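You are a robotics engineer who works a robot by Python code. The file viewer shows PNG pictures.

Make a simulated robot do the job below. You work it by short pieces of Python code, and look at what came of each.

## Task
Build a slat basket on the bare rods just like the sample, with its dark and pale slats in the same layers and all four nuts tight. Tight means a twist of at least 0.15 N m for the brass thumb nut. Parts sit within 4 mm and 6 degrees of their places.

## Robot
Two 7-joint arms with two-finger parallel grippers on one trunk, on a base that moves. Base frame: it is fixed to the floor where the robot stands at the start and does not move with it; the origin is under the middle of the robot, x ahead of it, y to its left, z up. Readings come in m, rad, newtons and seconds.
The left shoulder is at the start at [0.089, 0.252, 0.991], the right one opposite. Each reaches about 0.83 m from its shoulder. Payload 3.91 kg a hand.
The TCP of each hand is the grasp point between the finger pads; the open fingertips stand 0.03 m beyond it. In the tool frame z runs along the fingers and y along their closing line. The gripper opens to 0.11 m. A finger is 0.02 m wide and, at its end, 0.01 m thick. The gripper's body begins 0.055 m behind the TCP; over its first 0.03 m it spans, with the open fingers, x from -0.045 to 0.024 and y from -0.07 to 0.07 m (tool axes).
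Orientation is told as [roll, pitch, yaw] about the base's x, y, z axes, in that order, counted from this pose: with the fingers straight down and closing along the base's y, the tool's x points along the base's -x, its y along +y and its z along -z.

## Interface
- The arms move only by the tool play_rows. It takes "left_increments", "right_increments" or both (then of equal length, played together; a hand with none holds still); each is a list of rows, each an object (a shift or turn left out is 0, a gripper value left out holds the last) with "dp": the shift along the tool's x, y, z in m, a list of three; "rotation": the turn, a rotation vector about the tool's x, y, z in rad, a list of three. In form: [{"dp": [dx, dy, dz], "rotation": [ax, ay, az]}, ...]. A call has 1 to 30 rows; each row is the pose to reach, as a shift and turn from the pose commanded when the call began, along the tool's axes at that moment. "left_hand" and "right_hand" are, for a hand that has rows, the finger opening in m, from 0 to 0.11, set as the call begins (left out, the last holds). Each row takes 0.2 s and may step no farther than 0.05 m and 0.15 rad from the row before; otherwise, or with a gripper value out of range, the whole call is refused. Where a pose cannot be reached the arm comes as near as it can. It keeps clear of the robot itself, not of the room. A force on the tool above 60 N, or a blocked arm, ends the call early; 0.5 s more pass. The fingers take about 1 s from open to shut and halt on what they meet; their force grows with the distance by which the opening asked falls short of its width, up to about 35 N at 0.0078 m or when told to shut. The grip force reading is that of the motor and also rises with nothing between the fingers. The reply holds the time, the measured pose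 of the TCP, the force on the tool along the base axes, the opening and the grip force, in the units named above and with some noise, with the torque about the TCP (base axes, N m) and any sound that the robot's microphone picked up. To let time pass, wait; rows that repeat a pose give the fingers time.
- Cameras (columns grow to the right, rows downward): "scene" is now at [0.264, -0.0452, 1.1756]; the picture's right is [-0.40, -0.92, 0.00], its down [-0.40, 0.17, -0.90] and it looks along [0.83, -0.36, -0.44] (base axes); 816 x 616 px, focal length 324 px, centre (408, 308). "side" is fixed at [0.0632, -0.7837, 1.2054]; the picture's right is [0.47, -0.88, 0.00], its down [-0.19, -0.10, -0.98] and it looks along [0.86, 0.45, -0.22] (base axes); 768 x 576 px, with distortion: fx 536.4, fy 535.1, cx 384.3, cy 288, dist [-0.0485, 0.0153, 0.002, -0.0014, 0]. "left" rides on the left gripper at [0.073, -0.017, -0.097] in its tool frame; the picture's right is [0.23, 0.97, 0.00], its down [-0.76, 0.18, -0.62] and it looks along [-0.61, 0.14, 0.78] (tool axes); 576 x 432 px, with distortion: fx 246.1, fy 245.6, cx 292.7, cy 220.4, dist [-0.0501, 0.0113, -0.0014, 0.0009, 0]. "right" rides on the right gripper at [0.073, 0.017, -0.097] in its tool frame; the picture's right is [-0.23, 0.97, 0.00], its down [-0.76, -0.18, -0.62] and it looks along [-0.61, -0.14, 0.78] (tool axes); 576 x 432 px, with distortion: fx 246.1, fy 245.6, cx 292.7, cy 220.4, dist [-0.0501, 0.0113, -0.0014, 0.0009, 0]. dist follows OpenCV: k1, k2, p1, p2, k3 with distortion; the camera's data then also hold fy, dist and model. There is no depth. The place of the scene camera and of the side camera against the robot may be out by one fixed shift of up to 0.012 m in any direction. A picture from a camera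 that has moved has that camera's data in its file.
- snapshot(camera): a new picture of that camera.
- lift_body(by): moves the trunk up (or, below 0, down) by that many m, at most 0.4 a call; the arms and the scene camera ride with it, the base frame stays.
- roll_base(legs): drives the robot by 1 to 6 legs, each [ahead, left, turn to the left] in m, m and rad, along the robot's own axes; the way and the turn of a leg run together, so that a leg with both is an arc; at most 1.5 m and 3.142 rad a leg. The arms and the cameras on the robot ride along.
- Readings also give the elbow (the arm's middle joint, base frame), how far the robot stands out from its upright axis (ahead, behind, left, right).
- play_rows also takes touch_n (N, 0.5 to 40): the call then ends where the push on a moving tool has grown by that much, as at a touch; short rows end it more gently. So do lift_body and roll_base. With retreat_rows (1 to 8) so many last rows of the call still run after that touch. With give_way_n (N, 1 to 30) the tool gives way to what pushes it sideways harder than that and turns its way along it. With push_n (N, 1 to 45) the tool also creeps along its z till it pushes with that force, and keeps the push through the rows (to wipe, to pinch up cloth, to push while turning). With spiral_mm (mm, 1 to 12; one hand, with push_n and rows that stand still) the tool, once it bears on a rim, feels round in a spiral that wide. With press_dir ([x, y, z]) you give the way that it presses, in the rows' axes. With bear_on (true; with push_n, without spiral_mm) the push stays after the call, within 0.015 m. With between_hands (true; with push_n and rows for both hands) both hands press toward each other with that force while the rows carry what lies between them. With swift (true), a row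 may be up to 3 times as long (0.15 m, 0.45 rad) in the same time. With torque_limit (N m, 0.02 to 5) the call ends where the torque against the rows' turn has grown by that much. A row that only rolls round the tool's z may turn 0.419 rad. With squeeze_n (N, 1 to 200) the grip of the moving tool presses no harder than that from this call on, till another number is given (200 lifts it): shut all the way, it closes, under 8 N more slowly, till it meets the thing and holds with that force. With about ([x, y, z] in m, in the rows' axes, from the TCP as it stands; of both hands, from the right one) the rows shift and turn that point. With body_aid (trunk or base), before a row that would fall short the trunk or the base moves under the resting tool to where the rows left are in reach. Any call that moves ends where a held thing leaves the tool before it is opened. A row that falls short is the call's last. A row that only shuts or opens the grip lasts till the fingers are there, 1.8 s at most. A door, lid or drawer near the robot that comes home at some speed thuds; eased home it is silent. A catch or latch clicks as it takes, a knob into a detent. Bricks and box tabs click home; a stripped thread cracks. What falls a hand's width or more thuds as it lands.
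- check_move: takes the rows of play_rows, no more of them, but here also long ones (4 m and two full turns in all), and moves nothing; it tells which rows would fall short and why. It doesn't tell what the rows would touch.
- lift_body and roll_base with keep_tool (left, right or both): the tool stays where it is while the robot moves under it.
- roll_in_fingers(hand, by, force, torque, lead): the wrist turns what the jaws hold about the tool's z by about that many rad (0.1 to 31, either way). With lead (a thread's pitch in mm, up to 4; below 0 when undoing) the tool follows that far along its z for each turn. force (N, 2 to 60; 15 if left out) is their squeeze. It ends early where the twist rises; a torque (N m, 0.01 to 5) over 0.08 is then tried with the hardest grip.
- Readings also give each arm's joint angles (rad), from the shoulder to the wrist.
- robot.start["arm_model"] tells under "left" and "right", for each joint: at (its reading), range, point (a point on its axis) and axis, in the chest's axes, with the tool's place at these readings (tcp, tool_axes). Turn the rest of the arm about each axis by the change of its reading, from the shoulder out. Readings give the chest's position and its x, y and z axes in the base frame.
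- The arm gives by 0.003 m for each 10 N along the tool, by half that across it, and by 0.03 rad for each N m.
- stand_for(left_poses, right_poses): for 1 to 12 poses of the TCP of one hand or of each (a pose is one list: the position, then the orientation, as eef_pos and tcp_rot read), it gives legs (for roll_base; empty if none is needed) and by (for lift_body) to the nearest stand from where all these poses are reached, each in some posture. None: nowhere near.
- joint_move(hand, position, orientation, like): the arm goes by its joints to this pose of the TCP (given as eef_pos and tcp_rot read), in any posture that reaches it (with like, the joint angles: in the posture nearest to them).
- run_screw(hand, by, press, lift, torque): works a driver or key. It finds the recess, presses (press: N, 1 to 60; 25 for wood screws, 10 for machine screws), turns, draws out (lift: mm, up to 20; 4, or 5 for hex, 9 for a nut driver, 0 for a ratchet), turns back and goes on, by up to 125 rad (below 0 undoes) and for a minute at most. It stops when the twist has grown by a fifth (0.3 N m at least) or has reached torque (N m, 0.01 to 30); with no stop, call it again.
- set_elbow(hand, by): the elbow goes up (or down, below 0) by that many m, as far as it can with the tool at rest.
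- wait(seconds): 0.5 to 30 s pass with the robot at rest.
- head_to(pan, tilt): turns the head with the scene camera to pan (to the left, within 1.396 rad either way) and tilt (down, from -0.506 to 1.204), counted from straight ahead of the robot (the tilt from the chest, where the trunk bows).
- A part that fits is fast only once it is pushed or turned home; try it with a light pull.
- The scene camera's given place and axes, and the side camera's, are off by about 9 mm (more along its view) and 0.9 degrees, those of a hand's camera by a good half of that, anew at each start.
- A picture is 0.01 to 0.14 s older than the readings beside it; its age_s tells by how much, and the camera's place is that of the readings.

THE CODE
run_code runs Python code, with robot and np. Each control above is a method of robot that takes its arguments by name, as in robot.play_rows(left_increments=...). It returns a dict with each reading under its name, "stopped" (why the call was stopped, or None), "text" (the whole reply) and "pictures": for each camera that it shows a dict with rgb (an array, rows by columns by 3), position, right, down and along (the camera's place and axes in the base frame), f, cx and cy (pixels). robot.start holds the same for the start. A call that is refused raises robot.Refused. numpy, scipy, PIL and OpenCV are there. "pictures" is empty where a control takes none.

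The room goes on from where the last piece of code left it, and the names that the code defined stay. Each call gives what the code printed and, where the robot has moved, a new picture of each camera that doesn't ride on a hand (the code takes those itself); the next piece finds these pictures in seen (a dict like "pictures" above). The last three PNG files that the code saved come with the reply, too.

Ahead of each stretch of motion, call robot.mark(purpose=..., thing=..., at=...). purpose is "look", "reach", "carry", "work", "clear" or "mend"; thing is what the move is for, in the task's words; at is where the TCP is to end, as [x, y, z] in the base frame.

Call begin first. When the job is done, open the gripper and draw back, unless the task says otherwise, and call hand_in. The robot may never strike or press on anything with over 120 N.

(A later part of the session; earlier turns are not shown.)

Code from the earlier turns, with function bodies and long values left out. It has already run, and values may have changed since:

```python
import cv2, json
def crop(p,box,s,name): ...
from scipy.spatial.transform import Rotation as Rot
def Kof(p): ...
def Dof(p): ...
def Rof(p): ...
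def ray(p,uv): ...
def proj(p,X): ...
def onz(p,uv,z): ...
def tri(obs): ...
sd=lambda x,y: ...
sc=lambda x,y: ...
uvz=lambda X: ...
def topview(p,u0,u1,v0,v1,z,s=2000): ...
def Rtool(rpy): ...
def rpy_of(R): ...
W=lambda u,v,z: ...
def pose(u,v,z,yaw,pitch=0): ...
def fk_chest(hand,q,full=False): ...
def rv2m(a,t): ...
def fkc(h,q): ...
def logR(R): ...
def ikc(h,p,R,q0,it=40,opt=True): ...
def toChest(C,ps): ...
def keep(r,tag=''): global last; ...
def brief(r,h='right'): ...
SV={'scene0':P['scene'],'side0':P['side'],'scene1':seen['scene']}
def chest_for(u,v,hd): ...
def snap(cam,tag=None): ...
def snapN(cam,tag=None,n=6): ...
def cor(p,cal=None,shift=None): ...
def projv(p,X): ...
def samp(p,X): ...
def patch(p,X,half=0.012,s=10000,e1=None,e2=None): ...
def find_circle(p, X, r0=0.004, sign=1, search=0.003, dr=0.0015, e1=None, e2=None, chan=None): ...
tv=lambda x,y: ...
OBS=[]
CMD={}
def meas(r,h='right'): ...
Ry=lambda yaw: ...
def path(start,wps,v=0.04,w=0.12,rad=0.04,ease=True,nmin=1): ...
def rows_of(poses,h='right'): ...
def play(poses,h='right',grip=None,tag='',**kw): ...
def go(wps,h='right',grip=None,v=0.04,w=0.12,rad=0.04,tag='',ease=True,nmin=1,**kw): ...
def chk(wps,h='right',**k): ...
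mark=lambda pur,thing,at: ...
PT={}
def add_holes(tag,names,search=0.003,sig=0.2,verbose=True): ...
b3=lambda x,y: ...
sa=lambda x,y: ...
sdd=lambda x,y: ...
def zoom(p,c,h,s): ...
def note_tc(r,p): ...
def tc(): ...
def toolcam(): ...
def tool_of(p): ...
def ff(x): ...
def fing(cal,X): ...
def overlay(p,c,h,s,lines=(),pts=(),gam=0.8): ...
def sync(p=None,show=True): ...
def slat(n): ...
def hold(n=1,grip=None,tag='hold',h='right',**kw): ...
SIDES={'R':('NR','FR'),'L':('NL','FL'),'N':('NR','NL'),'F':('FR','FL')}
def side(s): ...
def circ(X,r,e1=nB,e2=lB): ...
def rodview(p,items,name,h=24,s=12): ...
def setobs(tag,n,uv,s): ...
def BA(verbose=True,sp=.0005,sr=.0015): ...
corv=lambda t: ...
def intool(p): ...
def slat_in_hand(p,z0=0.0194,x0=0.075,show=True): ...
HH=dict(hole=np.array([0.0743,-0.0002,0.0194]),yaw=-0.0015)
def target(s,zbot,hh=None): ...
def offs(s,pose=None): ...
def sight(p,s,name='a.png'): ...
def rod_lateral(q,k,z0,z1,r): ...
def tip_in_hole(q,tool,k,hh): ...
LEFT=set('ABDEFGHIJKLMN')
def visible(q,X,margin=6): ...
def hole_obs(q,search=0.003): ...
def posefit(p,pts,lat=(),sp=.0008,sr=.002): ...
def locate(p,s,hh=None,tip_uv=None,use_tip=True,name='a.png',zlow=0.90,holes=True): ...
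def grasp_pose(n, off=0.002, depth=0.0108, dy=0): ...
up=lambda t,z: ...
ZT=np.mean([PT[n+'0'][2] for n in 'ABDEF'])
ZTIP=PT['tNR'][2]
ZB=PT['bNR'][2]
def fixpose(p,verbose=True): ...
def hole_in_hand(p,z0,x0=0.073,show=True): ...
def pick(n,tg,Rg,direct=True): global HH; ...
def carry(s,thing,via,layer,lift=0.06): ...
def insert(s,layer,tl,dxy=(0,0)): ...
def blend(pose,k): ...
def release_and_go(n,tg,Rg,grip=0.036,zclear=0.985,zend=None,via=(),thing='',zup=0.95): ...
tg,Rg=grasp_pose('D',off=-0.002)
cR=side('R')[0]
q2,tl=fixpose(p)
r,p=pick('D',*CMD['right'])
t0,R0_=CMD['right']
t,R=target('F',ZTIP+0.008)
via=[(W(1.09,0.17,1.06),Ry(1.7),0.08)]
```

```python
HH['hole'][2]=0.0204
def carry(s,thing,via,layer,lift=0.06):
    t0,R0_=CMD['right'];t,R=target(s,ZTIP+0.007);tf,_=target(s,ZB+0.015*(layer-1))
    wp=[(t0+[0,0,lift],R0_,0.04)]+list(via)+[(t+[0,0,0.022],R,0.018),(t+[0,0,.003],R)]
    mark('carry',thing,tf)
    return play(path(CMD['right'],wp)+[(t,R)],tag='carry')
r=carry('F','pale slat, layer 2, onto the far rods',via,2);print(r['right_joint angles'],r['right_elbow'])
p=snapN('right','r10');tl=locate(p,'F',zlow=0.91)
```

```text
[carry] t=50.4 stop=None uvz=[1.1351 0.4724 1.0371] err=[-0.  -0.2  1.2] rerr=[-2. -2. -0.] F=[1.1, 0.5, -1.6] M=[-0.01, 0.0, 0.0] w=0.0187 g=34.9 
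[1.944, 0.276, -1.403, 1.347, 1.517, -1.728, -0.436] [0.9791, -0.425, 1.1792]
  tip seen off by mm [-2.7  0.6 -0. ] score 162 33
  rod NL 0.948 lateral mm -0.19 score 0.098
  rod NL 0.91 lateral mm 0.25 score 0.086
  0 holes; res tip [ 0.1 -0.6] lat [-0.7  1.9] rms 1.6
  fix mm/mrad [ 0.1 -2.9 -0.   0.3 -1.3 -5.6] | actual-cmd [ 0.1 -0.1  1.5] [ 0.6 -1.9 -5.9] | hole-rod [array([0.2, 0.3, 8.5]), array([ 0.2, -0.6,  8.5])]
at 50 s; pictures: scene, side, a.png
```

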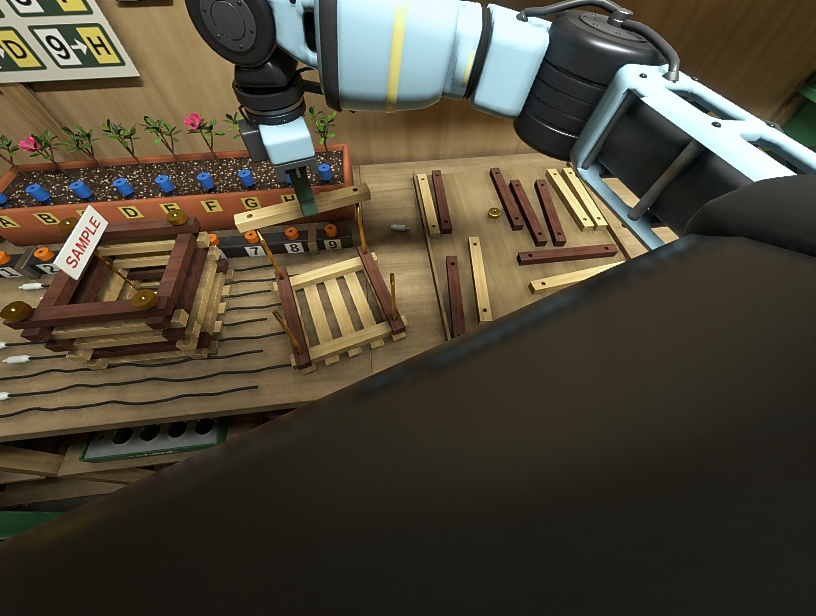

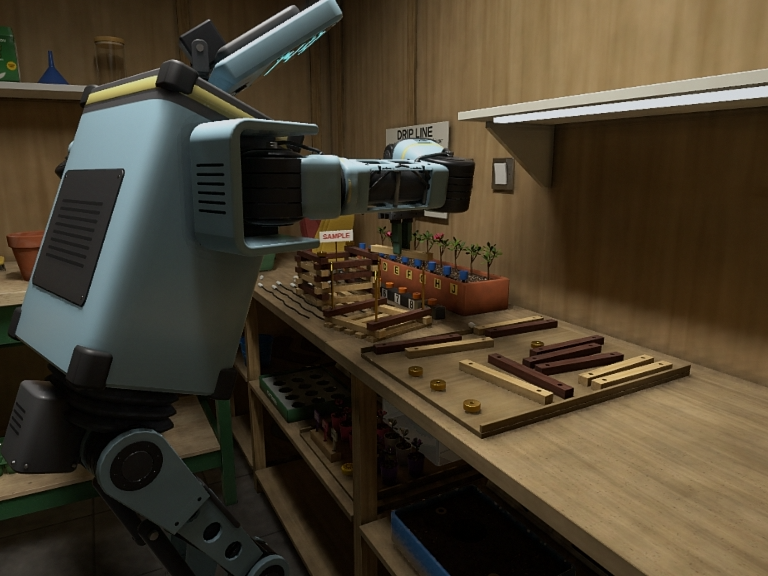

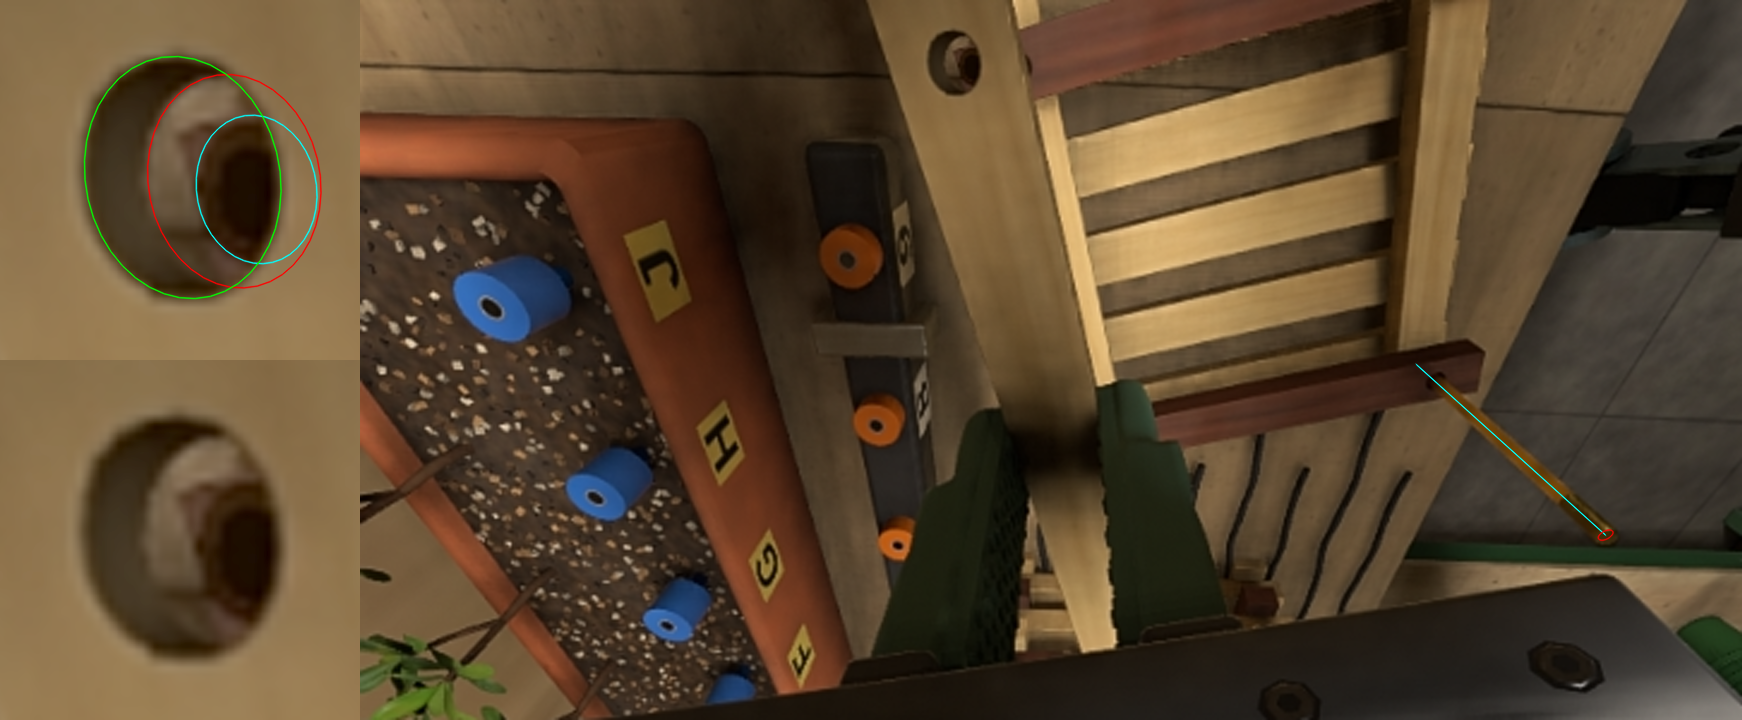

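```python
def insert(s,layer,tl,k=0.5,dxy=(0,0)):
    blend(tl,k);zs=ZB+0.015*(layer-1)
    T=lambda z:(target(s,z)[0]+target(s,z)[1]@np.array([dxy[0],dxy[1],0]),target(s,z)[1])
    t,R=T(ZTIP+0.002);ze=max(ZTIP-0.018,zs+.0003);t2,_=T(ze)
    r=play([(t,R)]+path((t,R),[(t2,R)],v=0.005,ease=False),touch_n=4,tag='enter '+s)
    if r['stopped']:
        print('STOPPED, slat bottom over tip by',r['right_eef_pos'][2]-HH['hole'][2]-.015-ZTIP);return False
    t,R=T(zs-0.0003)
    r=go([(t,R)],v=0.025,tag='slide')
    gap=r['right_eef_pos'][2]-HH['hole'][2]-.015-zs
    print('  slat bottom - seat mm',round(gap*1e3,1))
    return r['stopped'] is None and abs(gap)<0.003 and np.linalg.norm(r['right_force'])<10
def pick(n,tg=None,Rg=None,x0=None):
    global HH
    if tg is not None: r=go([(tg,Rg)],v=0.015,tag='down')
    r=hold(1,grip=0.0,tag='close')
    p=snapN('right','h'+n);z0=r['right_eef_pos'][2]*.5+CMD['right'][0][2]*.5-ZT
    if x0 is None:x0=(CMD['right'][1].T@(PT[n+'0']-CMD['right'][0]))[0]
    X,rad,out=slat_in_hand(p,z0,x0)
    wd=(out[1][0][0]+out[1][0][1]*.05)-(out[0][0][0]+out[0][0][1]*.05)
    z1=z0+np.clip((0.01994-wd)/.02*.112,-.001,.001)*.7
    HH=dict(hole=np.array([X[0],X[1],z1]),yaw=-0.001);print('  width',round(wd*1e3,2),'expected x',round(x0*1e3,1),HH)
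    LEFT.discard(n)
    return 0.017<r['right_gripper_width']<0.021 and abs(rad-4.05)<0.2 and abs(X[1])<.0006 and abs(wd-.0199)<.0004
ok=insert('F',2,tl);print(ok)
if ok:
    p=snap('right');crop(p,(0,0,576,300),1.5,'b.png')
    tg,Rg=grasp_pose('E',off=-0.002)
    r=release_and_go('E',tg,Rg,zclear=1.04,via=[(W(1.10,0.30,1.035),Ry(1.75),0.06)],thing='pale slat')
    p=snapN('right','r11');q2,tl=fixpose(p);crop(p,(0,0,576,300),1.5,'a.png')
```

```text
[enter F] t=51.9 stop=None uvz=[1.1354 0.4712 1.0097] err=[ 0.3 -1.4 -1.2] rerr=[-3. -2.  2.] F=[0.1, 0.1, -0.2] M=[-0.01, -0.04, -0.02] w=0.0187 g=35.3 
[slide] t=53.4 stop=None uvz=[1.1344 0.4733 0.9179] err=[-0.7  0.7  2.2] rerr=[-1. -3.  2.] F=[0.7, -0.2, 3.9] M=[-0.09, 0.07, 0.0] w=0.0187 g=35.2 
  slat bottom - seat mm 1.9
True
[open] t=54.4 stop=None uvz=[1.1343 0.4732 0.9179] err=[-0.8  0.6  2.2] rerr=[-1. -2.  2.] F=[0.0, -0.6, -0.1] M=[0.0, -0.01, 0.01] w=0.0357 g=0.0 
[to E] t=58.5 stop=None uvz=[1.0672 0.0188 0.8826] err=[ 2.  -1.6 -0.7] rerr=[-1. -3.  5.] F=[-0.7, 0.8, -0.4] M=[-0.01, -0.03, 0.03] w=0.0357 g=0.0 
  holes ['E0', 'F0', 'K0', 'L0'] rms 0.51 fix [-0.  -1.3 -0.4  0.1  0.2  0.5] | actual-cmd [ 1.3 -2.2  0.2] [ 2.1 -2.6  5. ]
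at 58 s; pictures: scene, side, b.png, a.png
```

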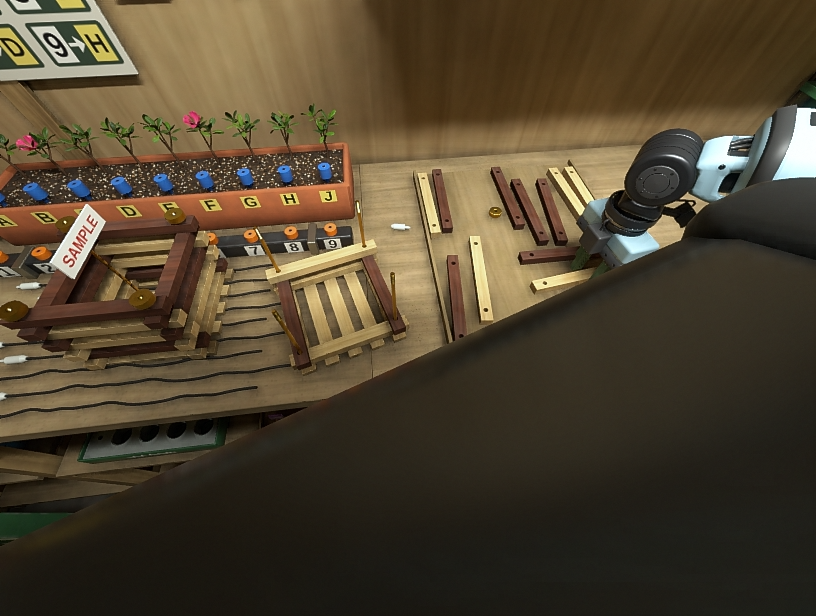

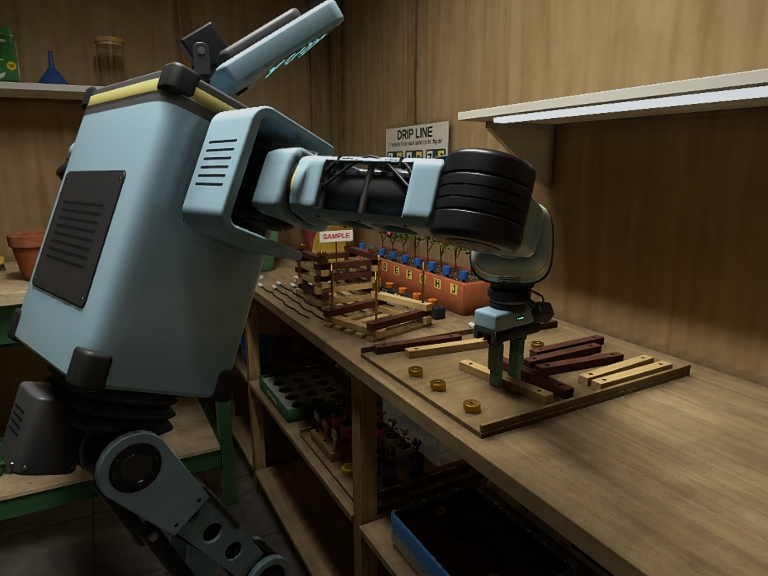

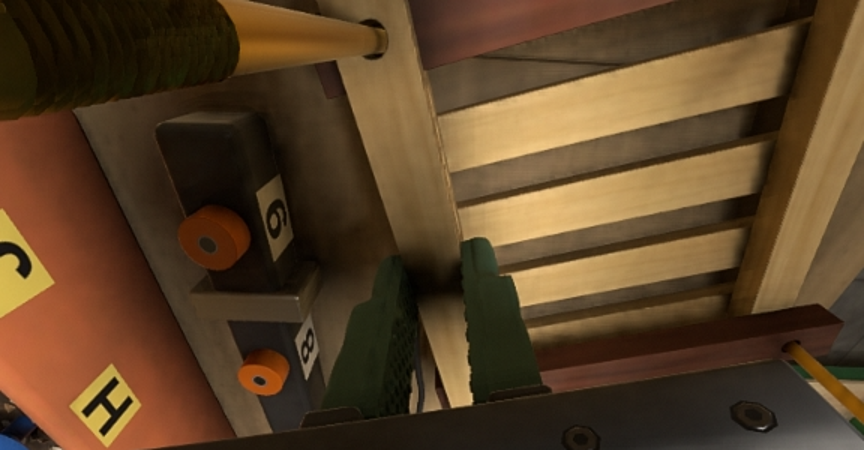

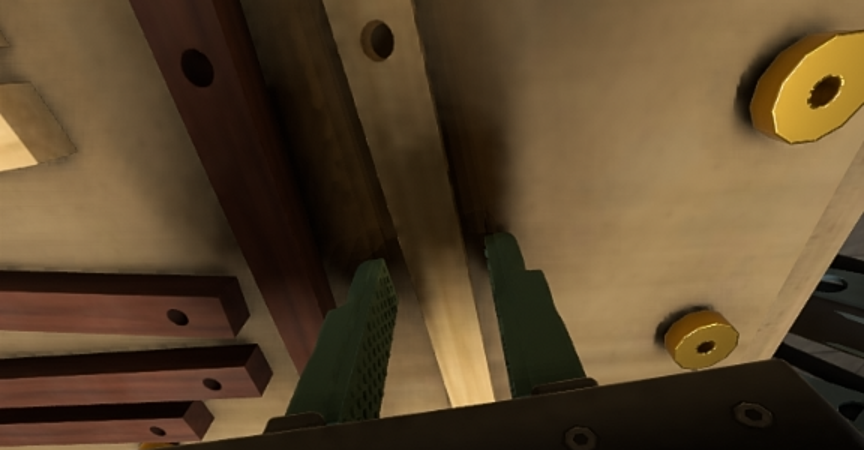

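```python
for n,uv in hole_obs(q2):setobs('r11',n,uv,.2)
ok=pick('E');print(ok)
def carry(s,thing,via,layer,lift=0.06):
    t0,R0_=CMD['right'];t,R=target(s,ZTIP+0.007);tf,_=target(s,ZB+0.015*(layer-1))
    wp=[(t0+[0,0,lift],R0_,0.04)]+list(via)+[(t+[0,0,0.022],R,0.018),(t+[0,0,.003],R)]
    poses=path(CMD['right'],wp)+[(t,R)]
    c=robot.check_move(right_increments=rows_of(poses+[(tf,R)]))['text']
    if 'every row' not in c:print(c);return None
    mark('carry',thing,tf)
    r=play(poses,tag='carry');print('  q',r['right_joint angles'],'elbow',uvz(np.array(r['right_elbow'])));return r
if ok:
    r=carry('N','pale slat, layer 2, onto the near rods',[(W(1.05,0.17,1.06),Ry(1.78),0.08)],2)
    if r:p=snapN('right','r12');tl=locate(p,'N',zlow=0.92)
```

```text
[close] t=59.0 stop=None uvz=[1.0671 0.0187 0.8826] err=[ 1.9 -1.7 -0.7] rerr=[-1. -3.  5.] F=[0.1, -0.8, 0.5] M=[0.01, -0.03, 0.0] w=0.0187 g=34.9 
 hole mm [70.57 -0.2  18.87] r 4.06 0.04 edges y0 mm/slope mrad [(array([-9.98, -2.73]), np.float64(0.04)), (array([10.17, -7.23]), np.float64(0.15))]
  width 19.93 expected x 73.0 {'hole': array([ 0.0706, -0.0002,  0.0189]), 'yaw': -0.001}
True
[carry] t=62.6 stop=None uvz=[0.9898 0.4343 1.0341] err=[-0.1  0.3 -0.3] rerr=[-0.  2.  3.] F=[0.1, -0.4, -0.5] M=[0.04, -0.03, -0.02] w=0.0187 g=34.7 
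  q [1.95, 0.41, -1.408, 1.965, 1.62, -1.723, 0.051] elbow [1.0542 0.1344 1.1772]
  tip seen off by mm [-1.2  0.2 -0. ] score 142 30
  rod FR 0.948 lateral mm 1.63 score 0.187
  rod FR 0.92 lateral mm 1.44 score 0.139
  rod FL 0.948 lateral mm 0.89 score 0.076
  rod FL 0.92 lateral mm 1.4 score 0.086
  0 holes; res tip [-0.2  0.4] lat [ 1.2 -0.2 -2.5  0.8] rms 0.98
  fix mm/mrad [-0.2 -1.2  0.1 -0.9  0.2 -1.1] | actual-cmd [ 0.2 -0.5  0.8] [-3.8  2.1  0.7] | hole-rod [array([0.7, 0. , 8.1]), array([0.7, 0.1, 7.6])]
at 63 s; pictures: scene, side, a.png
```

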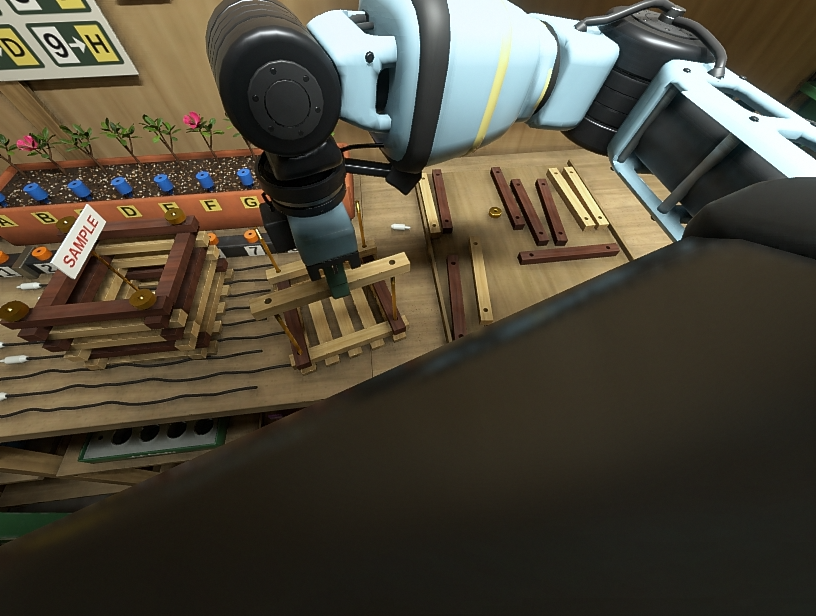

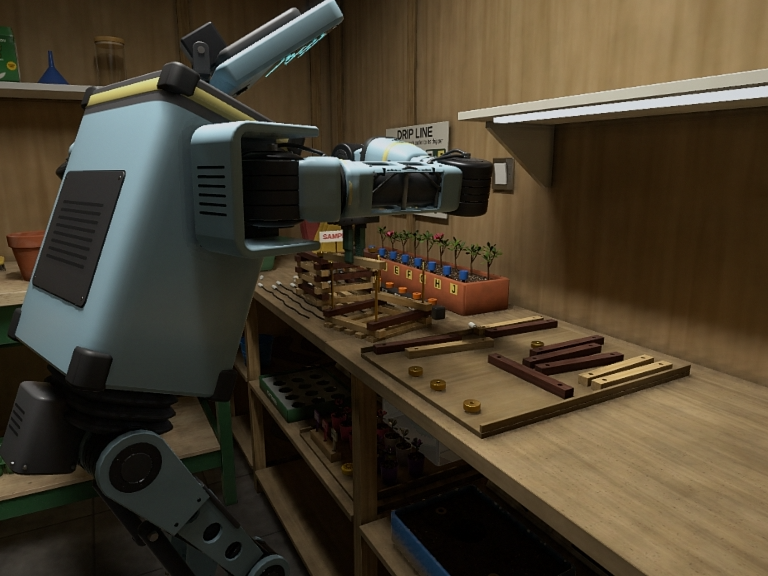

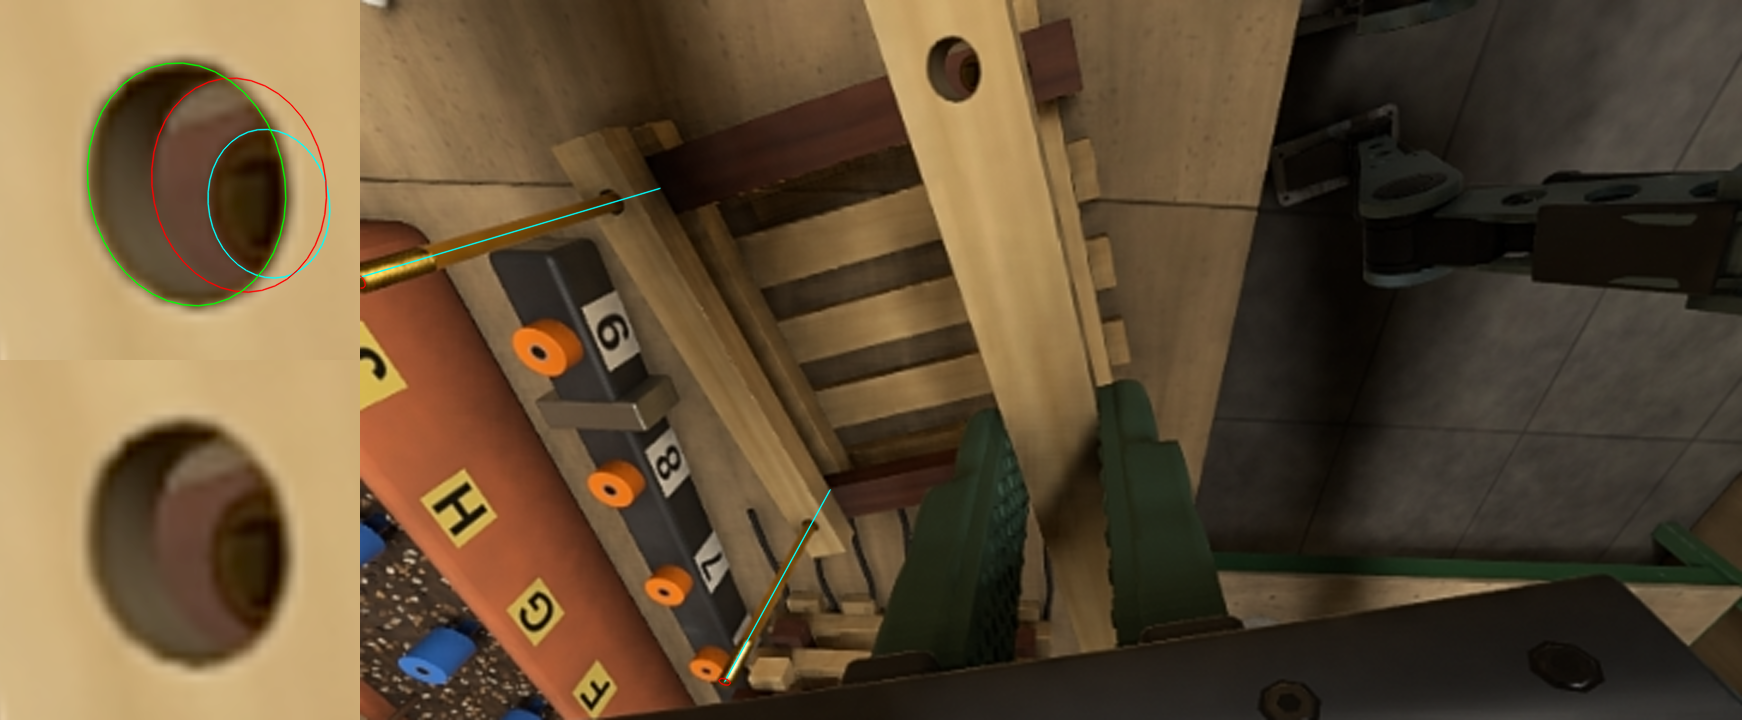

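```python
ok=insert('N',2,tl,k=0.7);print(ok)
if ok:
    p=snap('right');crop(p,(0,0,576,300),1.5,'b.png')
    tg,Rg=grasp_pose('B',off=-0.002)
    r=release_and_go('B',tg,Rg,zclear=1.04,via=[(W(1.06,0.28,1.04),Ry(0.5),0.05)],thing='pale slat')
    p=snapN('right','r13');q2,tl=fixpose(p);crop(p,(0,0,576,300),2,'a.png')
```

```text
[enter N] t=64.2 stop=None uvz=[0.9893 0.4334 1.0079] err=[-0.6 -0.6 -1.5] rerr=[-0.  2.  3.] F=[0.1, -0.3, 0.7] M=[-0.01, 0.0, 0.01] w=0.0187 g=36.0 
[slide] t=65.6 stop=None uvz=[0.9892 0.4335 0.917 ] err=[-0.7 -0.5  2.8] rerr=[-3. -3.  5.] F=[0.4, -2.4, 8.8] M=[-0.05, 0.06, 0.1] w=0.0187 g=35.3 
  slat bottom - seat mm 2.5
True
[open] t=66.6 stop=None uvz=[0.9892 0.4337 0.9169] err=[-0.7 -0.3  2.7] rerr=[-3. -1.  5.] F=[0.8, 0.6, 0.0] M=[0.01, 0.03, 0.04] w=0.0357 g=0.1 
[to B] t=71.5 stop=None uvz=[1.0867 0.2042 0.8817] err=[-0.4  0.  -1.6] rerr=[-5. -1.  3.] F=[-0.2, 0.2, 0.2] M=[-0.02, 0.01, -0.03] w=0.0357 g=0.2 
  holes ['A1', 'B0', 'F1'] rms 0.62 fix [-1.3  0.2 -1.   0.4 -0.2 -1.2] | actual-cmd [-0.2 -0.2 -1.7] [-0.5 -5.4  2.9]
at 71 s; pictures: scene, side, b.png, a.png
```

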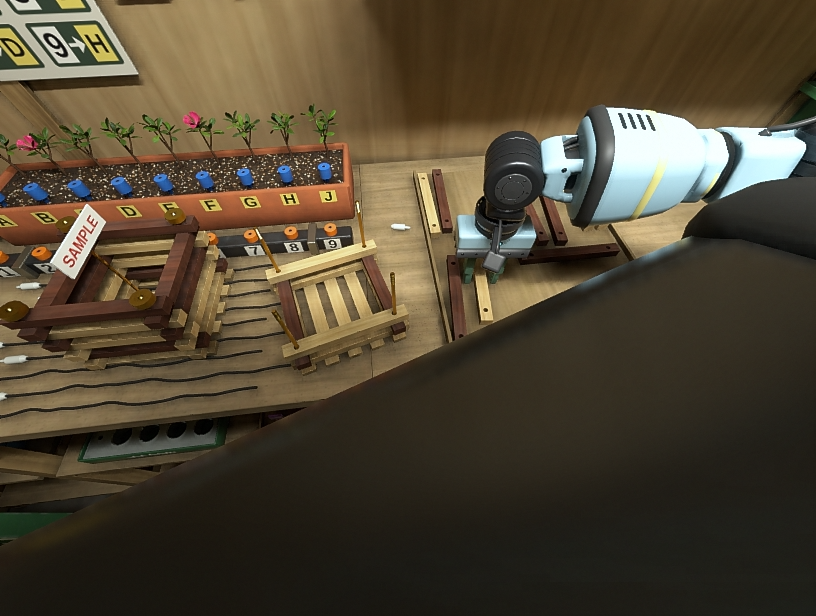

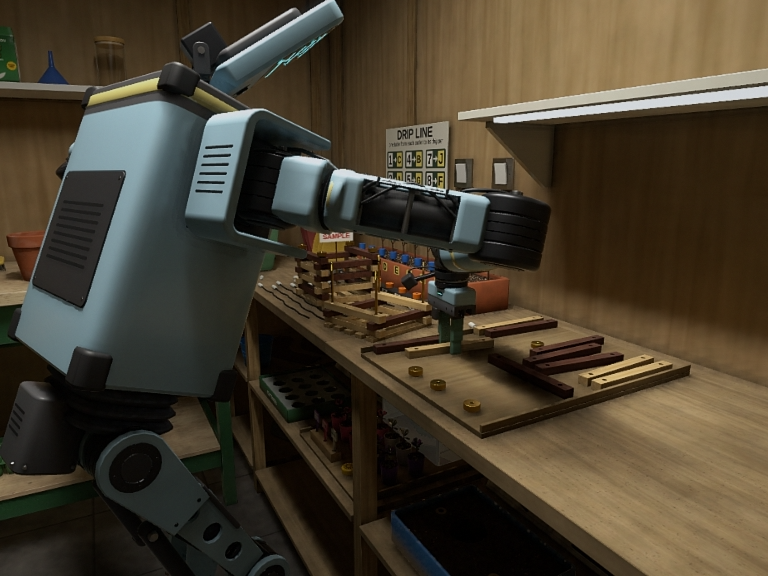

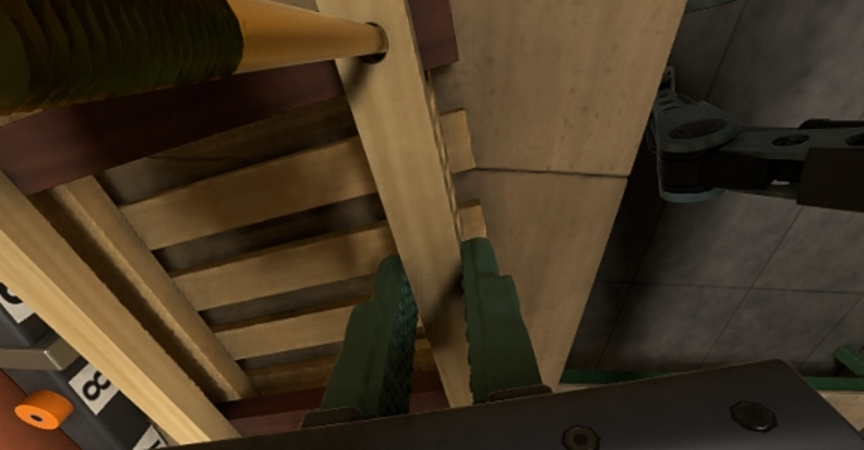

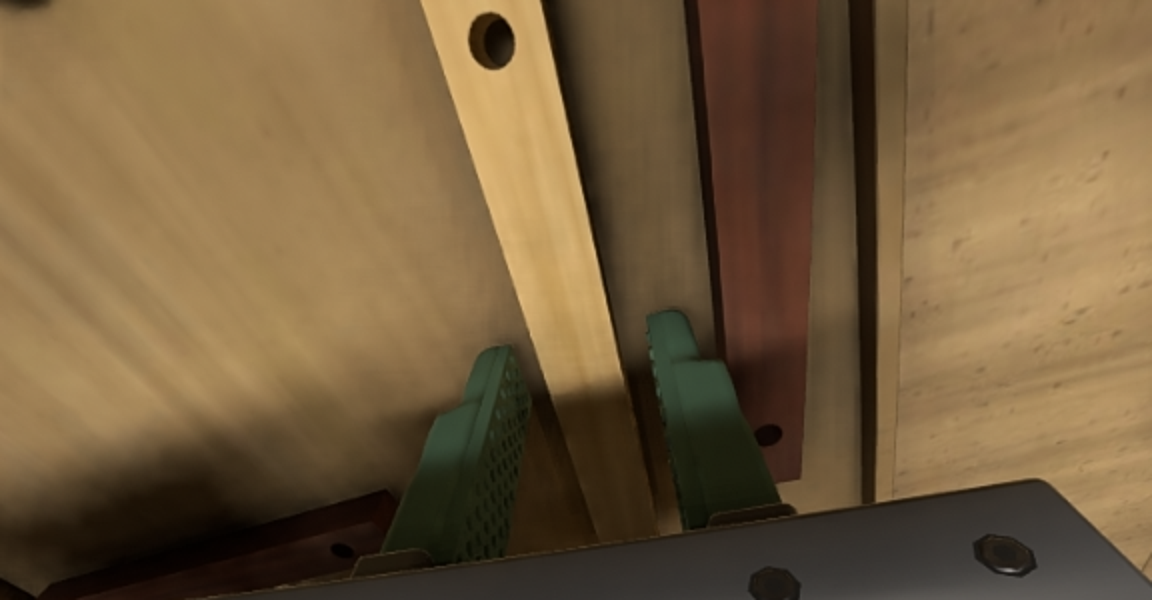

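```python
TS=0.016
def target(s,zbot,hh=None):
    hh=HH if hh is None else hh
    c,yw=side(s);R=Ry(yw)@Rot.from_euler('z',-hh['yaw']).as_matrix()
    a=PT['t'+SIDES[s][0]];t=a-R@hh['hole'];t[2]=zbot+hh['hole'][2]+TS
    return t,R
def insert(s,layer,tl,k=0.6,dxy=(0,0)):
    blend(tl,k);zs=ZB+TS*(layer-1)
    T=lambda z:(target(s,z)[0]+target(s,z)[1]@np.array([dxy[0],dxy[1],0]),target(s,z)[1])
    t,R=T(ZTIP+0.002);ze=max(ZTIP-0.018,zs+.0003);t2,_=T(ze)
    r=play([(t,R)]+path((t,R),[(t2,R)],v=0.005,ease=False),touch_n=4,tag='enter '+s)
    if r['stopped']:
        print('STOPPED, slat bottom over tip by',r['right_eef_pos'][2]-HH['hole'][2]-TS-ZTIP);return False
    t,R=T(zs)
    r=go([(t,R)],v=0.025,tag='slide')
    gap=r['right_eef_pos'][2]-HH['hole'][2]-TS-zs
    print('  slat bottom - seat mm',round(gap*1e3,1))
    return r['stopped'] is None and abs(gap)<0.003 and np.linalg.norm(r['right_force'])<12
def carry(s,thing,via,layer,lift=0.06):
    t0,R0_=CMD['right'];t,R=target(s,ZTIP+0.006);tf,_=target(s,ZB+TS*(layer-1))
    wp=[(t0+[0,0,lift],R0_,0.04)]+list(via)+[(t+[0,0,0.022],R,0.018),(t+[0,0,.003],R)]
    poses=path(CMD['right'],wp)+[(t,R)]
    c=robot.check_move(right_increments=rows_of(poses+[(tf,R)]))['text']
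    if 'every row' not in c:print(c);return None
    mark('carry',thing,tf)
    r=play(poses,tag='carry');print('  q',r['right_joint angles'],'elbow',uvz(np.array(r['right_elbow'])));return r
for n,uv in hole_obs(q2):setobs('r13',n,uv,.2)
blend((tl[0],CMD['right'][1]),0.6)
ok=pick('B');print(ok)
if ok:
    r=carry('L','pale slat, layer 3, onto the left rods',[(W(1.07,0.26,1.062),Ry(0.1),0.07)],3,lift=0.11)
    if r:p=snapN('right','r14');tl=locate(p,'L',zlow=0.915)
```

```text
[close] t=72.0 stop=None uvz=[1.0865 0.2042 0.8815] err=[-0.4  0.1 -0.8] rerr=[-4. -3.  3.] F=[-0.5, 0.4, -0.1] M=[-0.03, -0.03, 0.02] w=0.0189 g=34.9 
 hole mm [72.7  -0.09 17.82] r 4.11 0.03 edges y0 mm/slope mrad [(array([-10.2 ,   1.59]), np.float64(0.02)), (array([9.81, 1.78]), np.float64(0.03))]
  width 20.02 expected x 72.9 {'hole': array([ 0.0727, -0.0001,  0.0175]), 'yaw': -0.001}
True
[carry] t=75.5 stop=None uvz=[1.0401 0.5297 1.0328] err=[-0.2  0.4 -0.2] rerr=[-0. -4.  2.] F=[-0.2, 0.4, 0.0] M=[0.01, 0.0, -0.01] w=0.0189 g=34.7 
  q [1.97, 0.143, -1.442, 1.497, 1.564, -1.698, 1.421] elbow [1.0423 0.2238 1.184 ]
  tip seen off by mm [-0.8 -0.7  0. ] score 429 42
  rod NR 0.948 lateral mm 0.83 score 0.059
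  rod NR 0.915 lateral mm 2.0 score 0.08
  rod FR 0.948 lateral mm 1.06 score 0.175
  rod FR 0.915 lateral mm 1.53 score 0.062
  2 holes; res tip [ 3.1 -0.3] lat [-1.9  5.9  0.4  3.5] rms 1.98
  fix mm/mrad [-0.9  0.2 -0.5 -0.4  0.3 -1.4] | actual-cmd [0.1 0.6 0.1] [ 2.4 -4.9  0.3] | hole-rod [array([-0.4,  0.6,  6.7]), array([-0.5,  0.7,  7.5])]
at 75 s; pictures: scene, side, a.png
```

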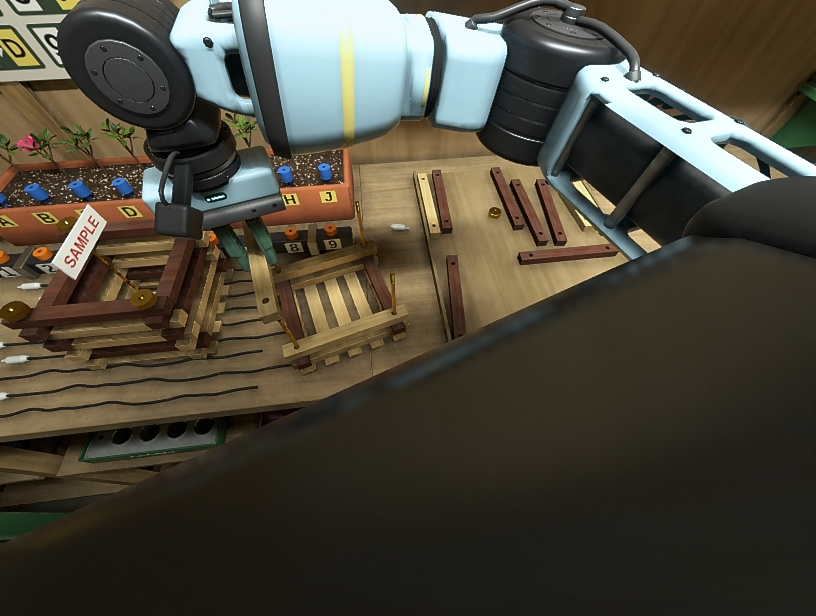

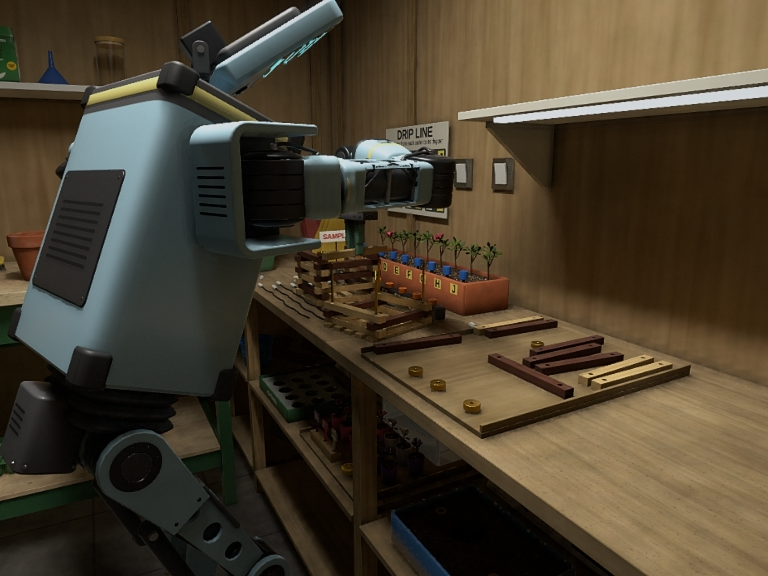

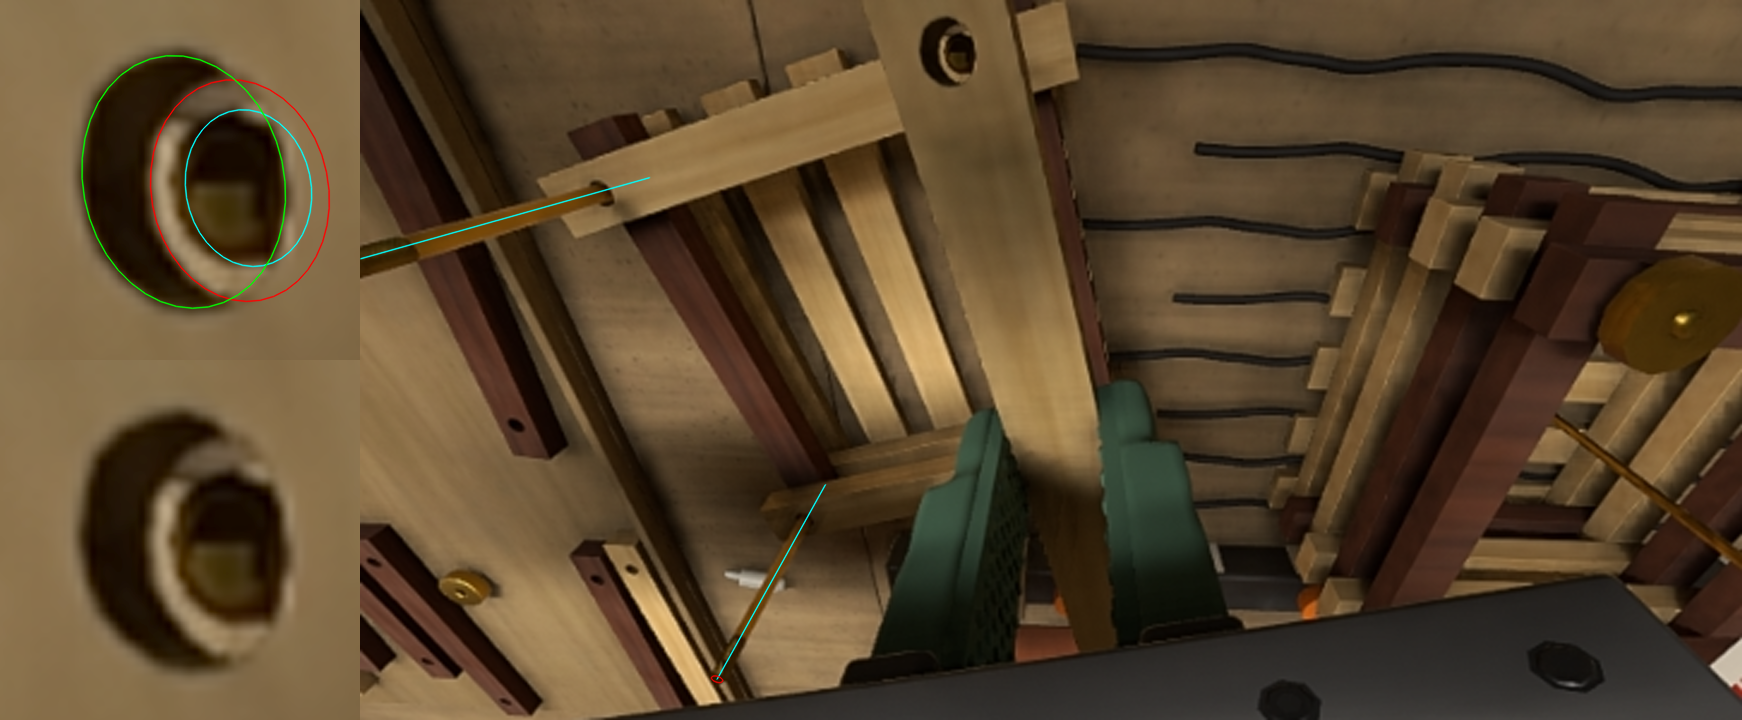

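```python
def shift_of(a,b,box):
    x0,y0,x1,y1=box
    f=lambda im:(lambda g:g-cv2.GaussianBlur(g,(0,0),4))(np.log(im['rgb'].astype('f4').mean(2)+10))
    A=f(a)[y0:y1,x0:x1];B=f(b)[y0-4:y1+4,x0-4:x1+4]
    Wm=np.array([[1,0,4],[0,1,4]],'f4')
    try:cc,Wm=cv2.findTransformECC(A,B,Wm,cv2.MOTION_TRANSLATION,(3,50,1e-5),None,1)
    except Exception as e:return None
    return (Wm[:,2]-4).round(2),round(cc,2)
def framecheck():
    b=snapN('scene',n=4);a=SV['scene3']
    print('  ref sample',shift_of(a,b,(20,285,170,345)),'ref cables',shift_of(a,b,(150,365,280,405)),'| frame feet',shift_of(a,b,(298,362,345,378)),shift_of(a,b,(365,336,410,352)),'NR rod',shift_of(a,b,(386,268,400,300)))
framecheck()
```

```text
ref sample (array([ 0.04, -0.07], dtype=float32), 0.97) ref cables (array([-0.23, -0.05], dtype=float32), 0.99) | frame feet (array([0.49, 0.74], dtype=float32), 0.57) (array([0.33, 0.16], dtype=float32), 0.89) NR rod (array([ 0.09, -0.26], dtype=float32), 0.84)
at 75 s; pictures: none, as the robot has not moved
```

```python
ok=insert('L',3,tl);print(ok)
p=snap('right');crop(p,(0,0,576,300),1.5,'b.png')
BA(sp=.001,sr=.0012)
def gap(n,m,offs_=(-.05,-.01,0,.02,.04,.06,.08)):
    c,yw=slat(n);c2,yw2=slat(m);R=Ry(yw);R2=Ry(yw2)
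    return [round((abs((R2.T@(c+R@[-o,0,0]-c2))[1])-.02)*1e3,1) for o in offs_]
for a,b in('MN','HG','JK','KJ','KL','LM'):print(a,b,uvz(slat(a)[0]),round(slat(a)[1],3),gap(a,b))
print('wall',uvz(onz(corv('scene3'),(400,162),.842)),uvz(onz(corv('scene3'),(560,150),.842)))
```

```text
[enter L] t=77.0 stop=None uvz=[1.04   0.5293 1.0106] err=[-0.4  0.1  1.6] rerr=[-1. -6.  2.] F=[0.0, 0.4, 0.7] M=[-0.01, 0.02, -0.04] w=0.0189 g=35.1 
[slide] t=78.4 stop=None uvz=[1.0394 0.5287 0.9331] err=[-0.9 -0.5  2. ] rerr=[-0. -4.  2.] F=[-1.1, 0.3, 0.6] M=[-0.01, 0.03, 0.0] w=0.0189 g=35.0 
  slat bottom - seat mm 2.0
True
right [1.8 3.4 8.1 1.  8.8 3.2] +- [0.2 0.2 0.6 0.9 1.2 1.3]
scene [-2.1 11.9 -9.3  5.  -2.5 -1. ] +- [1.4 1.3 1.4 1.6 1.8 1.9]
side [-1.7 -1.5  2.3  4.2 -0.2 -2. ] +- [2.4 2.  1.6 1.9 2.3 1.7]
z top 0.864925669079736
r0 0.06 [ 0.5 -0.1 -0.7  0.2 -0.2 -0.8]
r1 0.05 [ 0.4  0.8 -0.5  0.4 -0.2 -0.1]
r11 0.02 [-0.3 -0.3  0.1 -0.1 -0.1  0.1]
r13 0.07 [-0.6 -1.3 -0.  -0.3  0.3 -0.7]
r2 0.04 [-0.2 -0.   0.8  0.4  0.4 -0.1]
r3 0.14 [ 0.4  0.6  0.4 -1.   0.3  0.6]
r4 0.05 [ 0.3 -0.8 -0.1 -0.3  0.4 -0.9]
r7 0.04 [ 0.8  0.1 -0.9 -0.  -0.4  1. ]
r9 0.05 [-1.2 -2.  -0.9 -0.1 -0.1  0.4]
scene3 0.15 [-0.   0.1 -0.1  0.  -0.  -0. ]
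side0 0.46 [-0. -0.  0.  0. -0. -0.]
bNR [1.0076 0.3662 0.8664]
tNR [1.0076 0.3662 0.9943]
tFR [1.1528 0.4039 0.9943]
tFL [1.115  0.5491 0.9943]
tNL [0.9699 0.5114 0.9943]
M N [ 1.2763 -0.0418  0.8649] 0.039 [np.float64(10.2), np.float64(12.2), np.float64(12.7), np.float64(13.7), np.float64(14.7), np.float64(15.7), np.float64(16.7)]
H G [1.3065 0.233  0.8649] -0.058 [np.float64(8.6), np.float64(10.4), np.float64(10.9), np.float64(11.8), np.float64(12.7), np.float64(13.6), np.float64(14.5)]
J K [1.2974 0.092  0.8649] -0.011 [np.float64(12.9), np.float64(13.0), np.float64(13.0), np.float64(13.1), np.float64(13.1), np.float64(13.1), np.float64(13.2)]
K J [1.2489 0.0596 0.8649] -0.013 [np.float64(12.8), np.float64(12.9), np.float64(12.9), np.float64(13.0), np.float64(13.0), np.float64(13.0), np.float64(13.1)]
K L [1.2489 0.0596 0.8649] -0.013 [np.float64(20.8), np.float64(25.6), np.float64(26.8), np.float64(29.2), np.float64(31.6), np.float64(34.0), np.float64(36.4)]
L M [1.2433 0.0131 0.8649] -0.133 [np.float64(44.7), np.float64(37.9), np.float64(36.2), np.float64(32.7), np.float64(29.3), np.float64(25.9), np.float64(22.5)]
wall [1.4737 0.3027 0.842 ] [ 1.4716 -0.1079  0.842 ]
at 78 s; pictures: scene, side, b.png
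```

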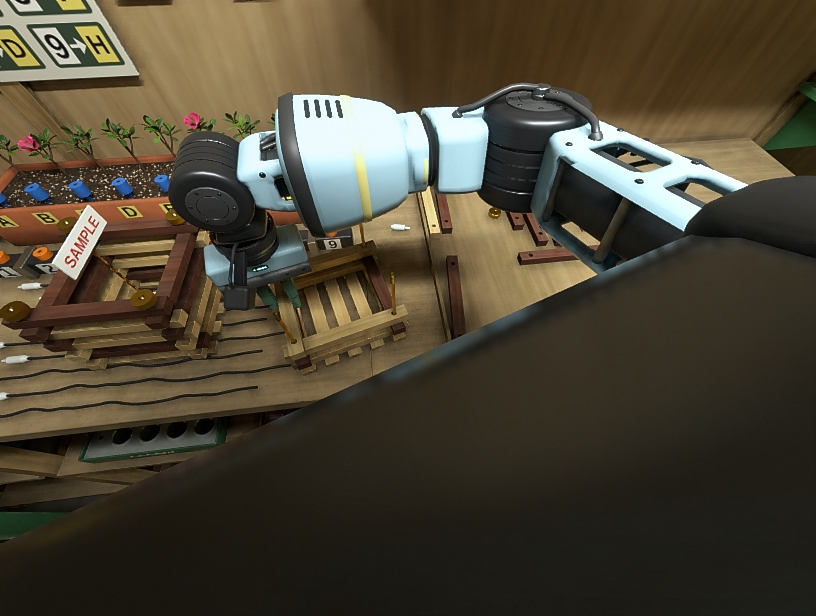

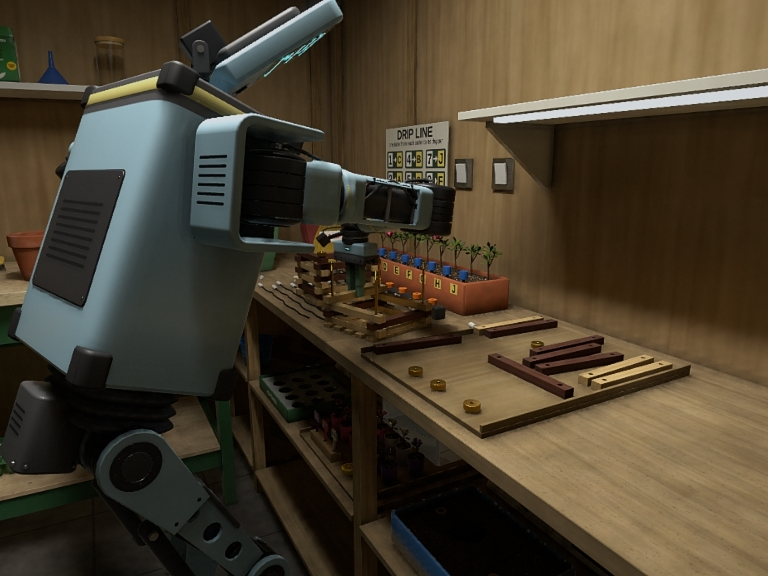

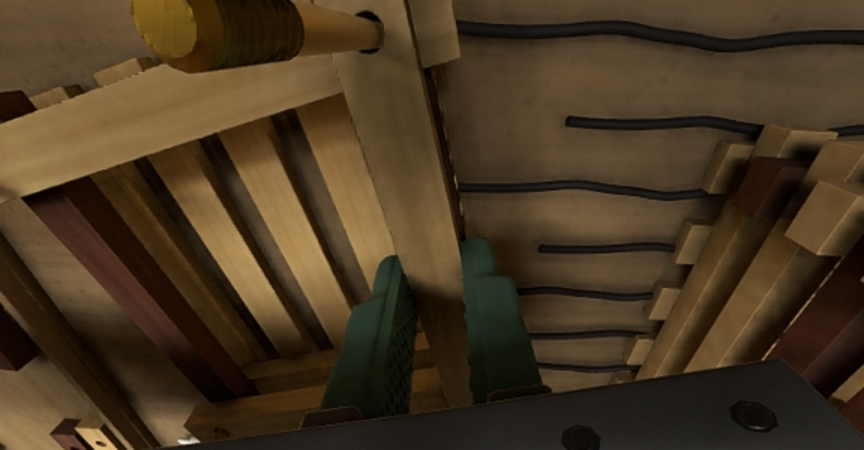

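```python
ZT=np.mean([PT[n+'0'][2] for n in 'AFJKLMN']);ZTIP=PT['tNR'][2];ZB=PT['bNR'][2]
CMD['right']=(CMD['right'][0]+W(-0.0003,0,0.0012),CMD['right'][1])
def fpose(n,off,dy,depth,pitch=0):
    c,yw=slat(n);R=Ry(yw);F=c+R@np.array([-off,dy,0]);F[2]=ZT-depth
    R=R@Rot.from_euler('y',-pitch).as_matrix();return F-R@[0,0,.03],R
hvM=fpose('M',.045,.0033,-.010,.17)
t0,R0_=CMD['right'];via=[(up(side('R')[0],1.0),Ry(0.2),0.05)]
chk([(up(t0,.99),R0_,0.03)]+via+[(up(hvM[0],0.96),hvM[1],0.045),hvM,fpose('M',.045,.0033,.006,.17),fpose('M',-.002,.005,.011,0)])
```

```text
every row is in reach
at 78 s; pictures: scene, side
```

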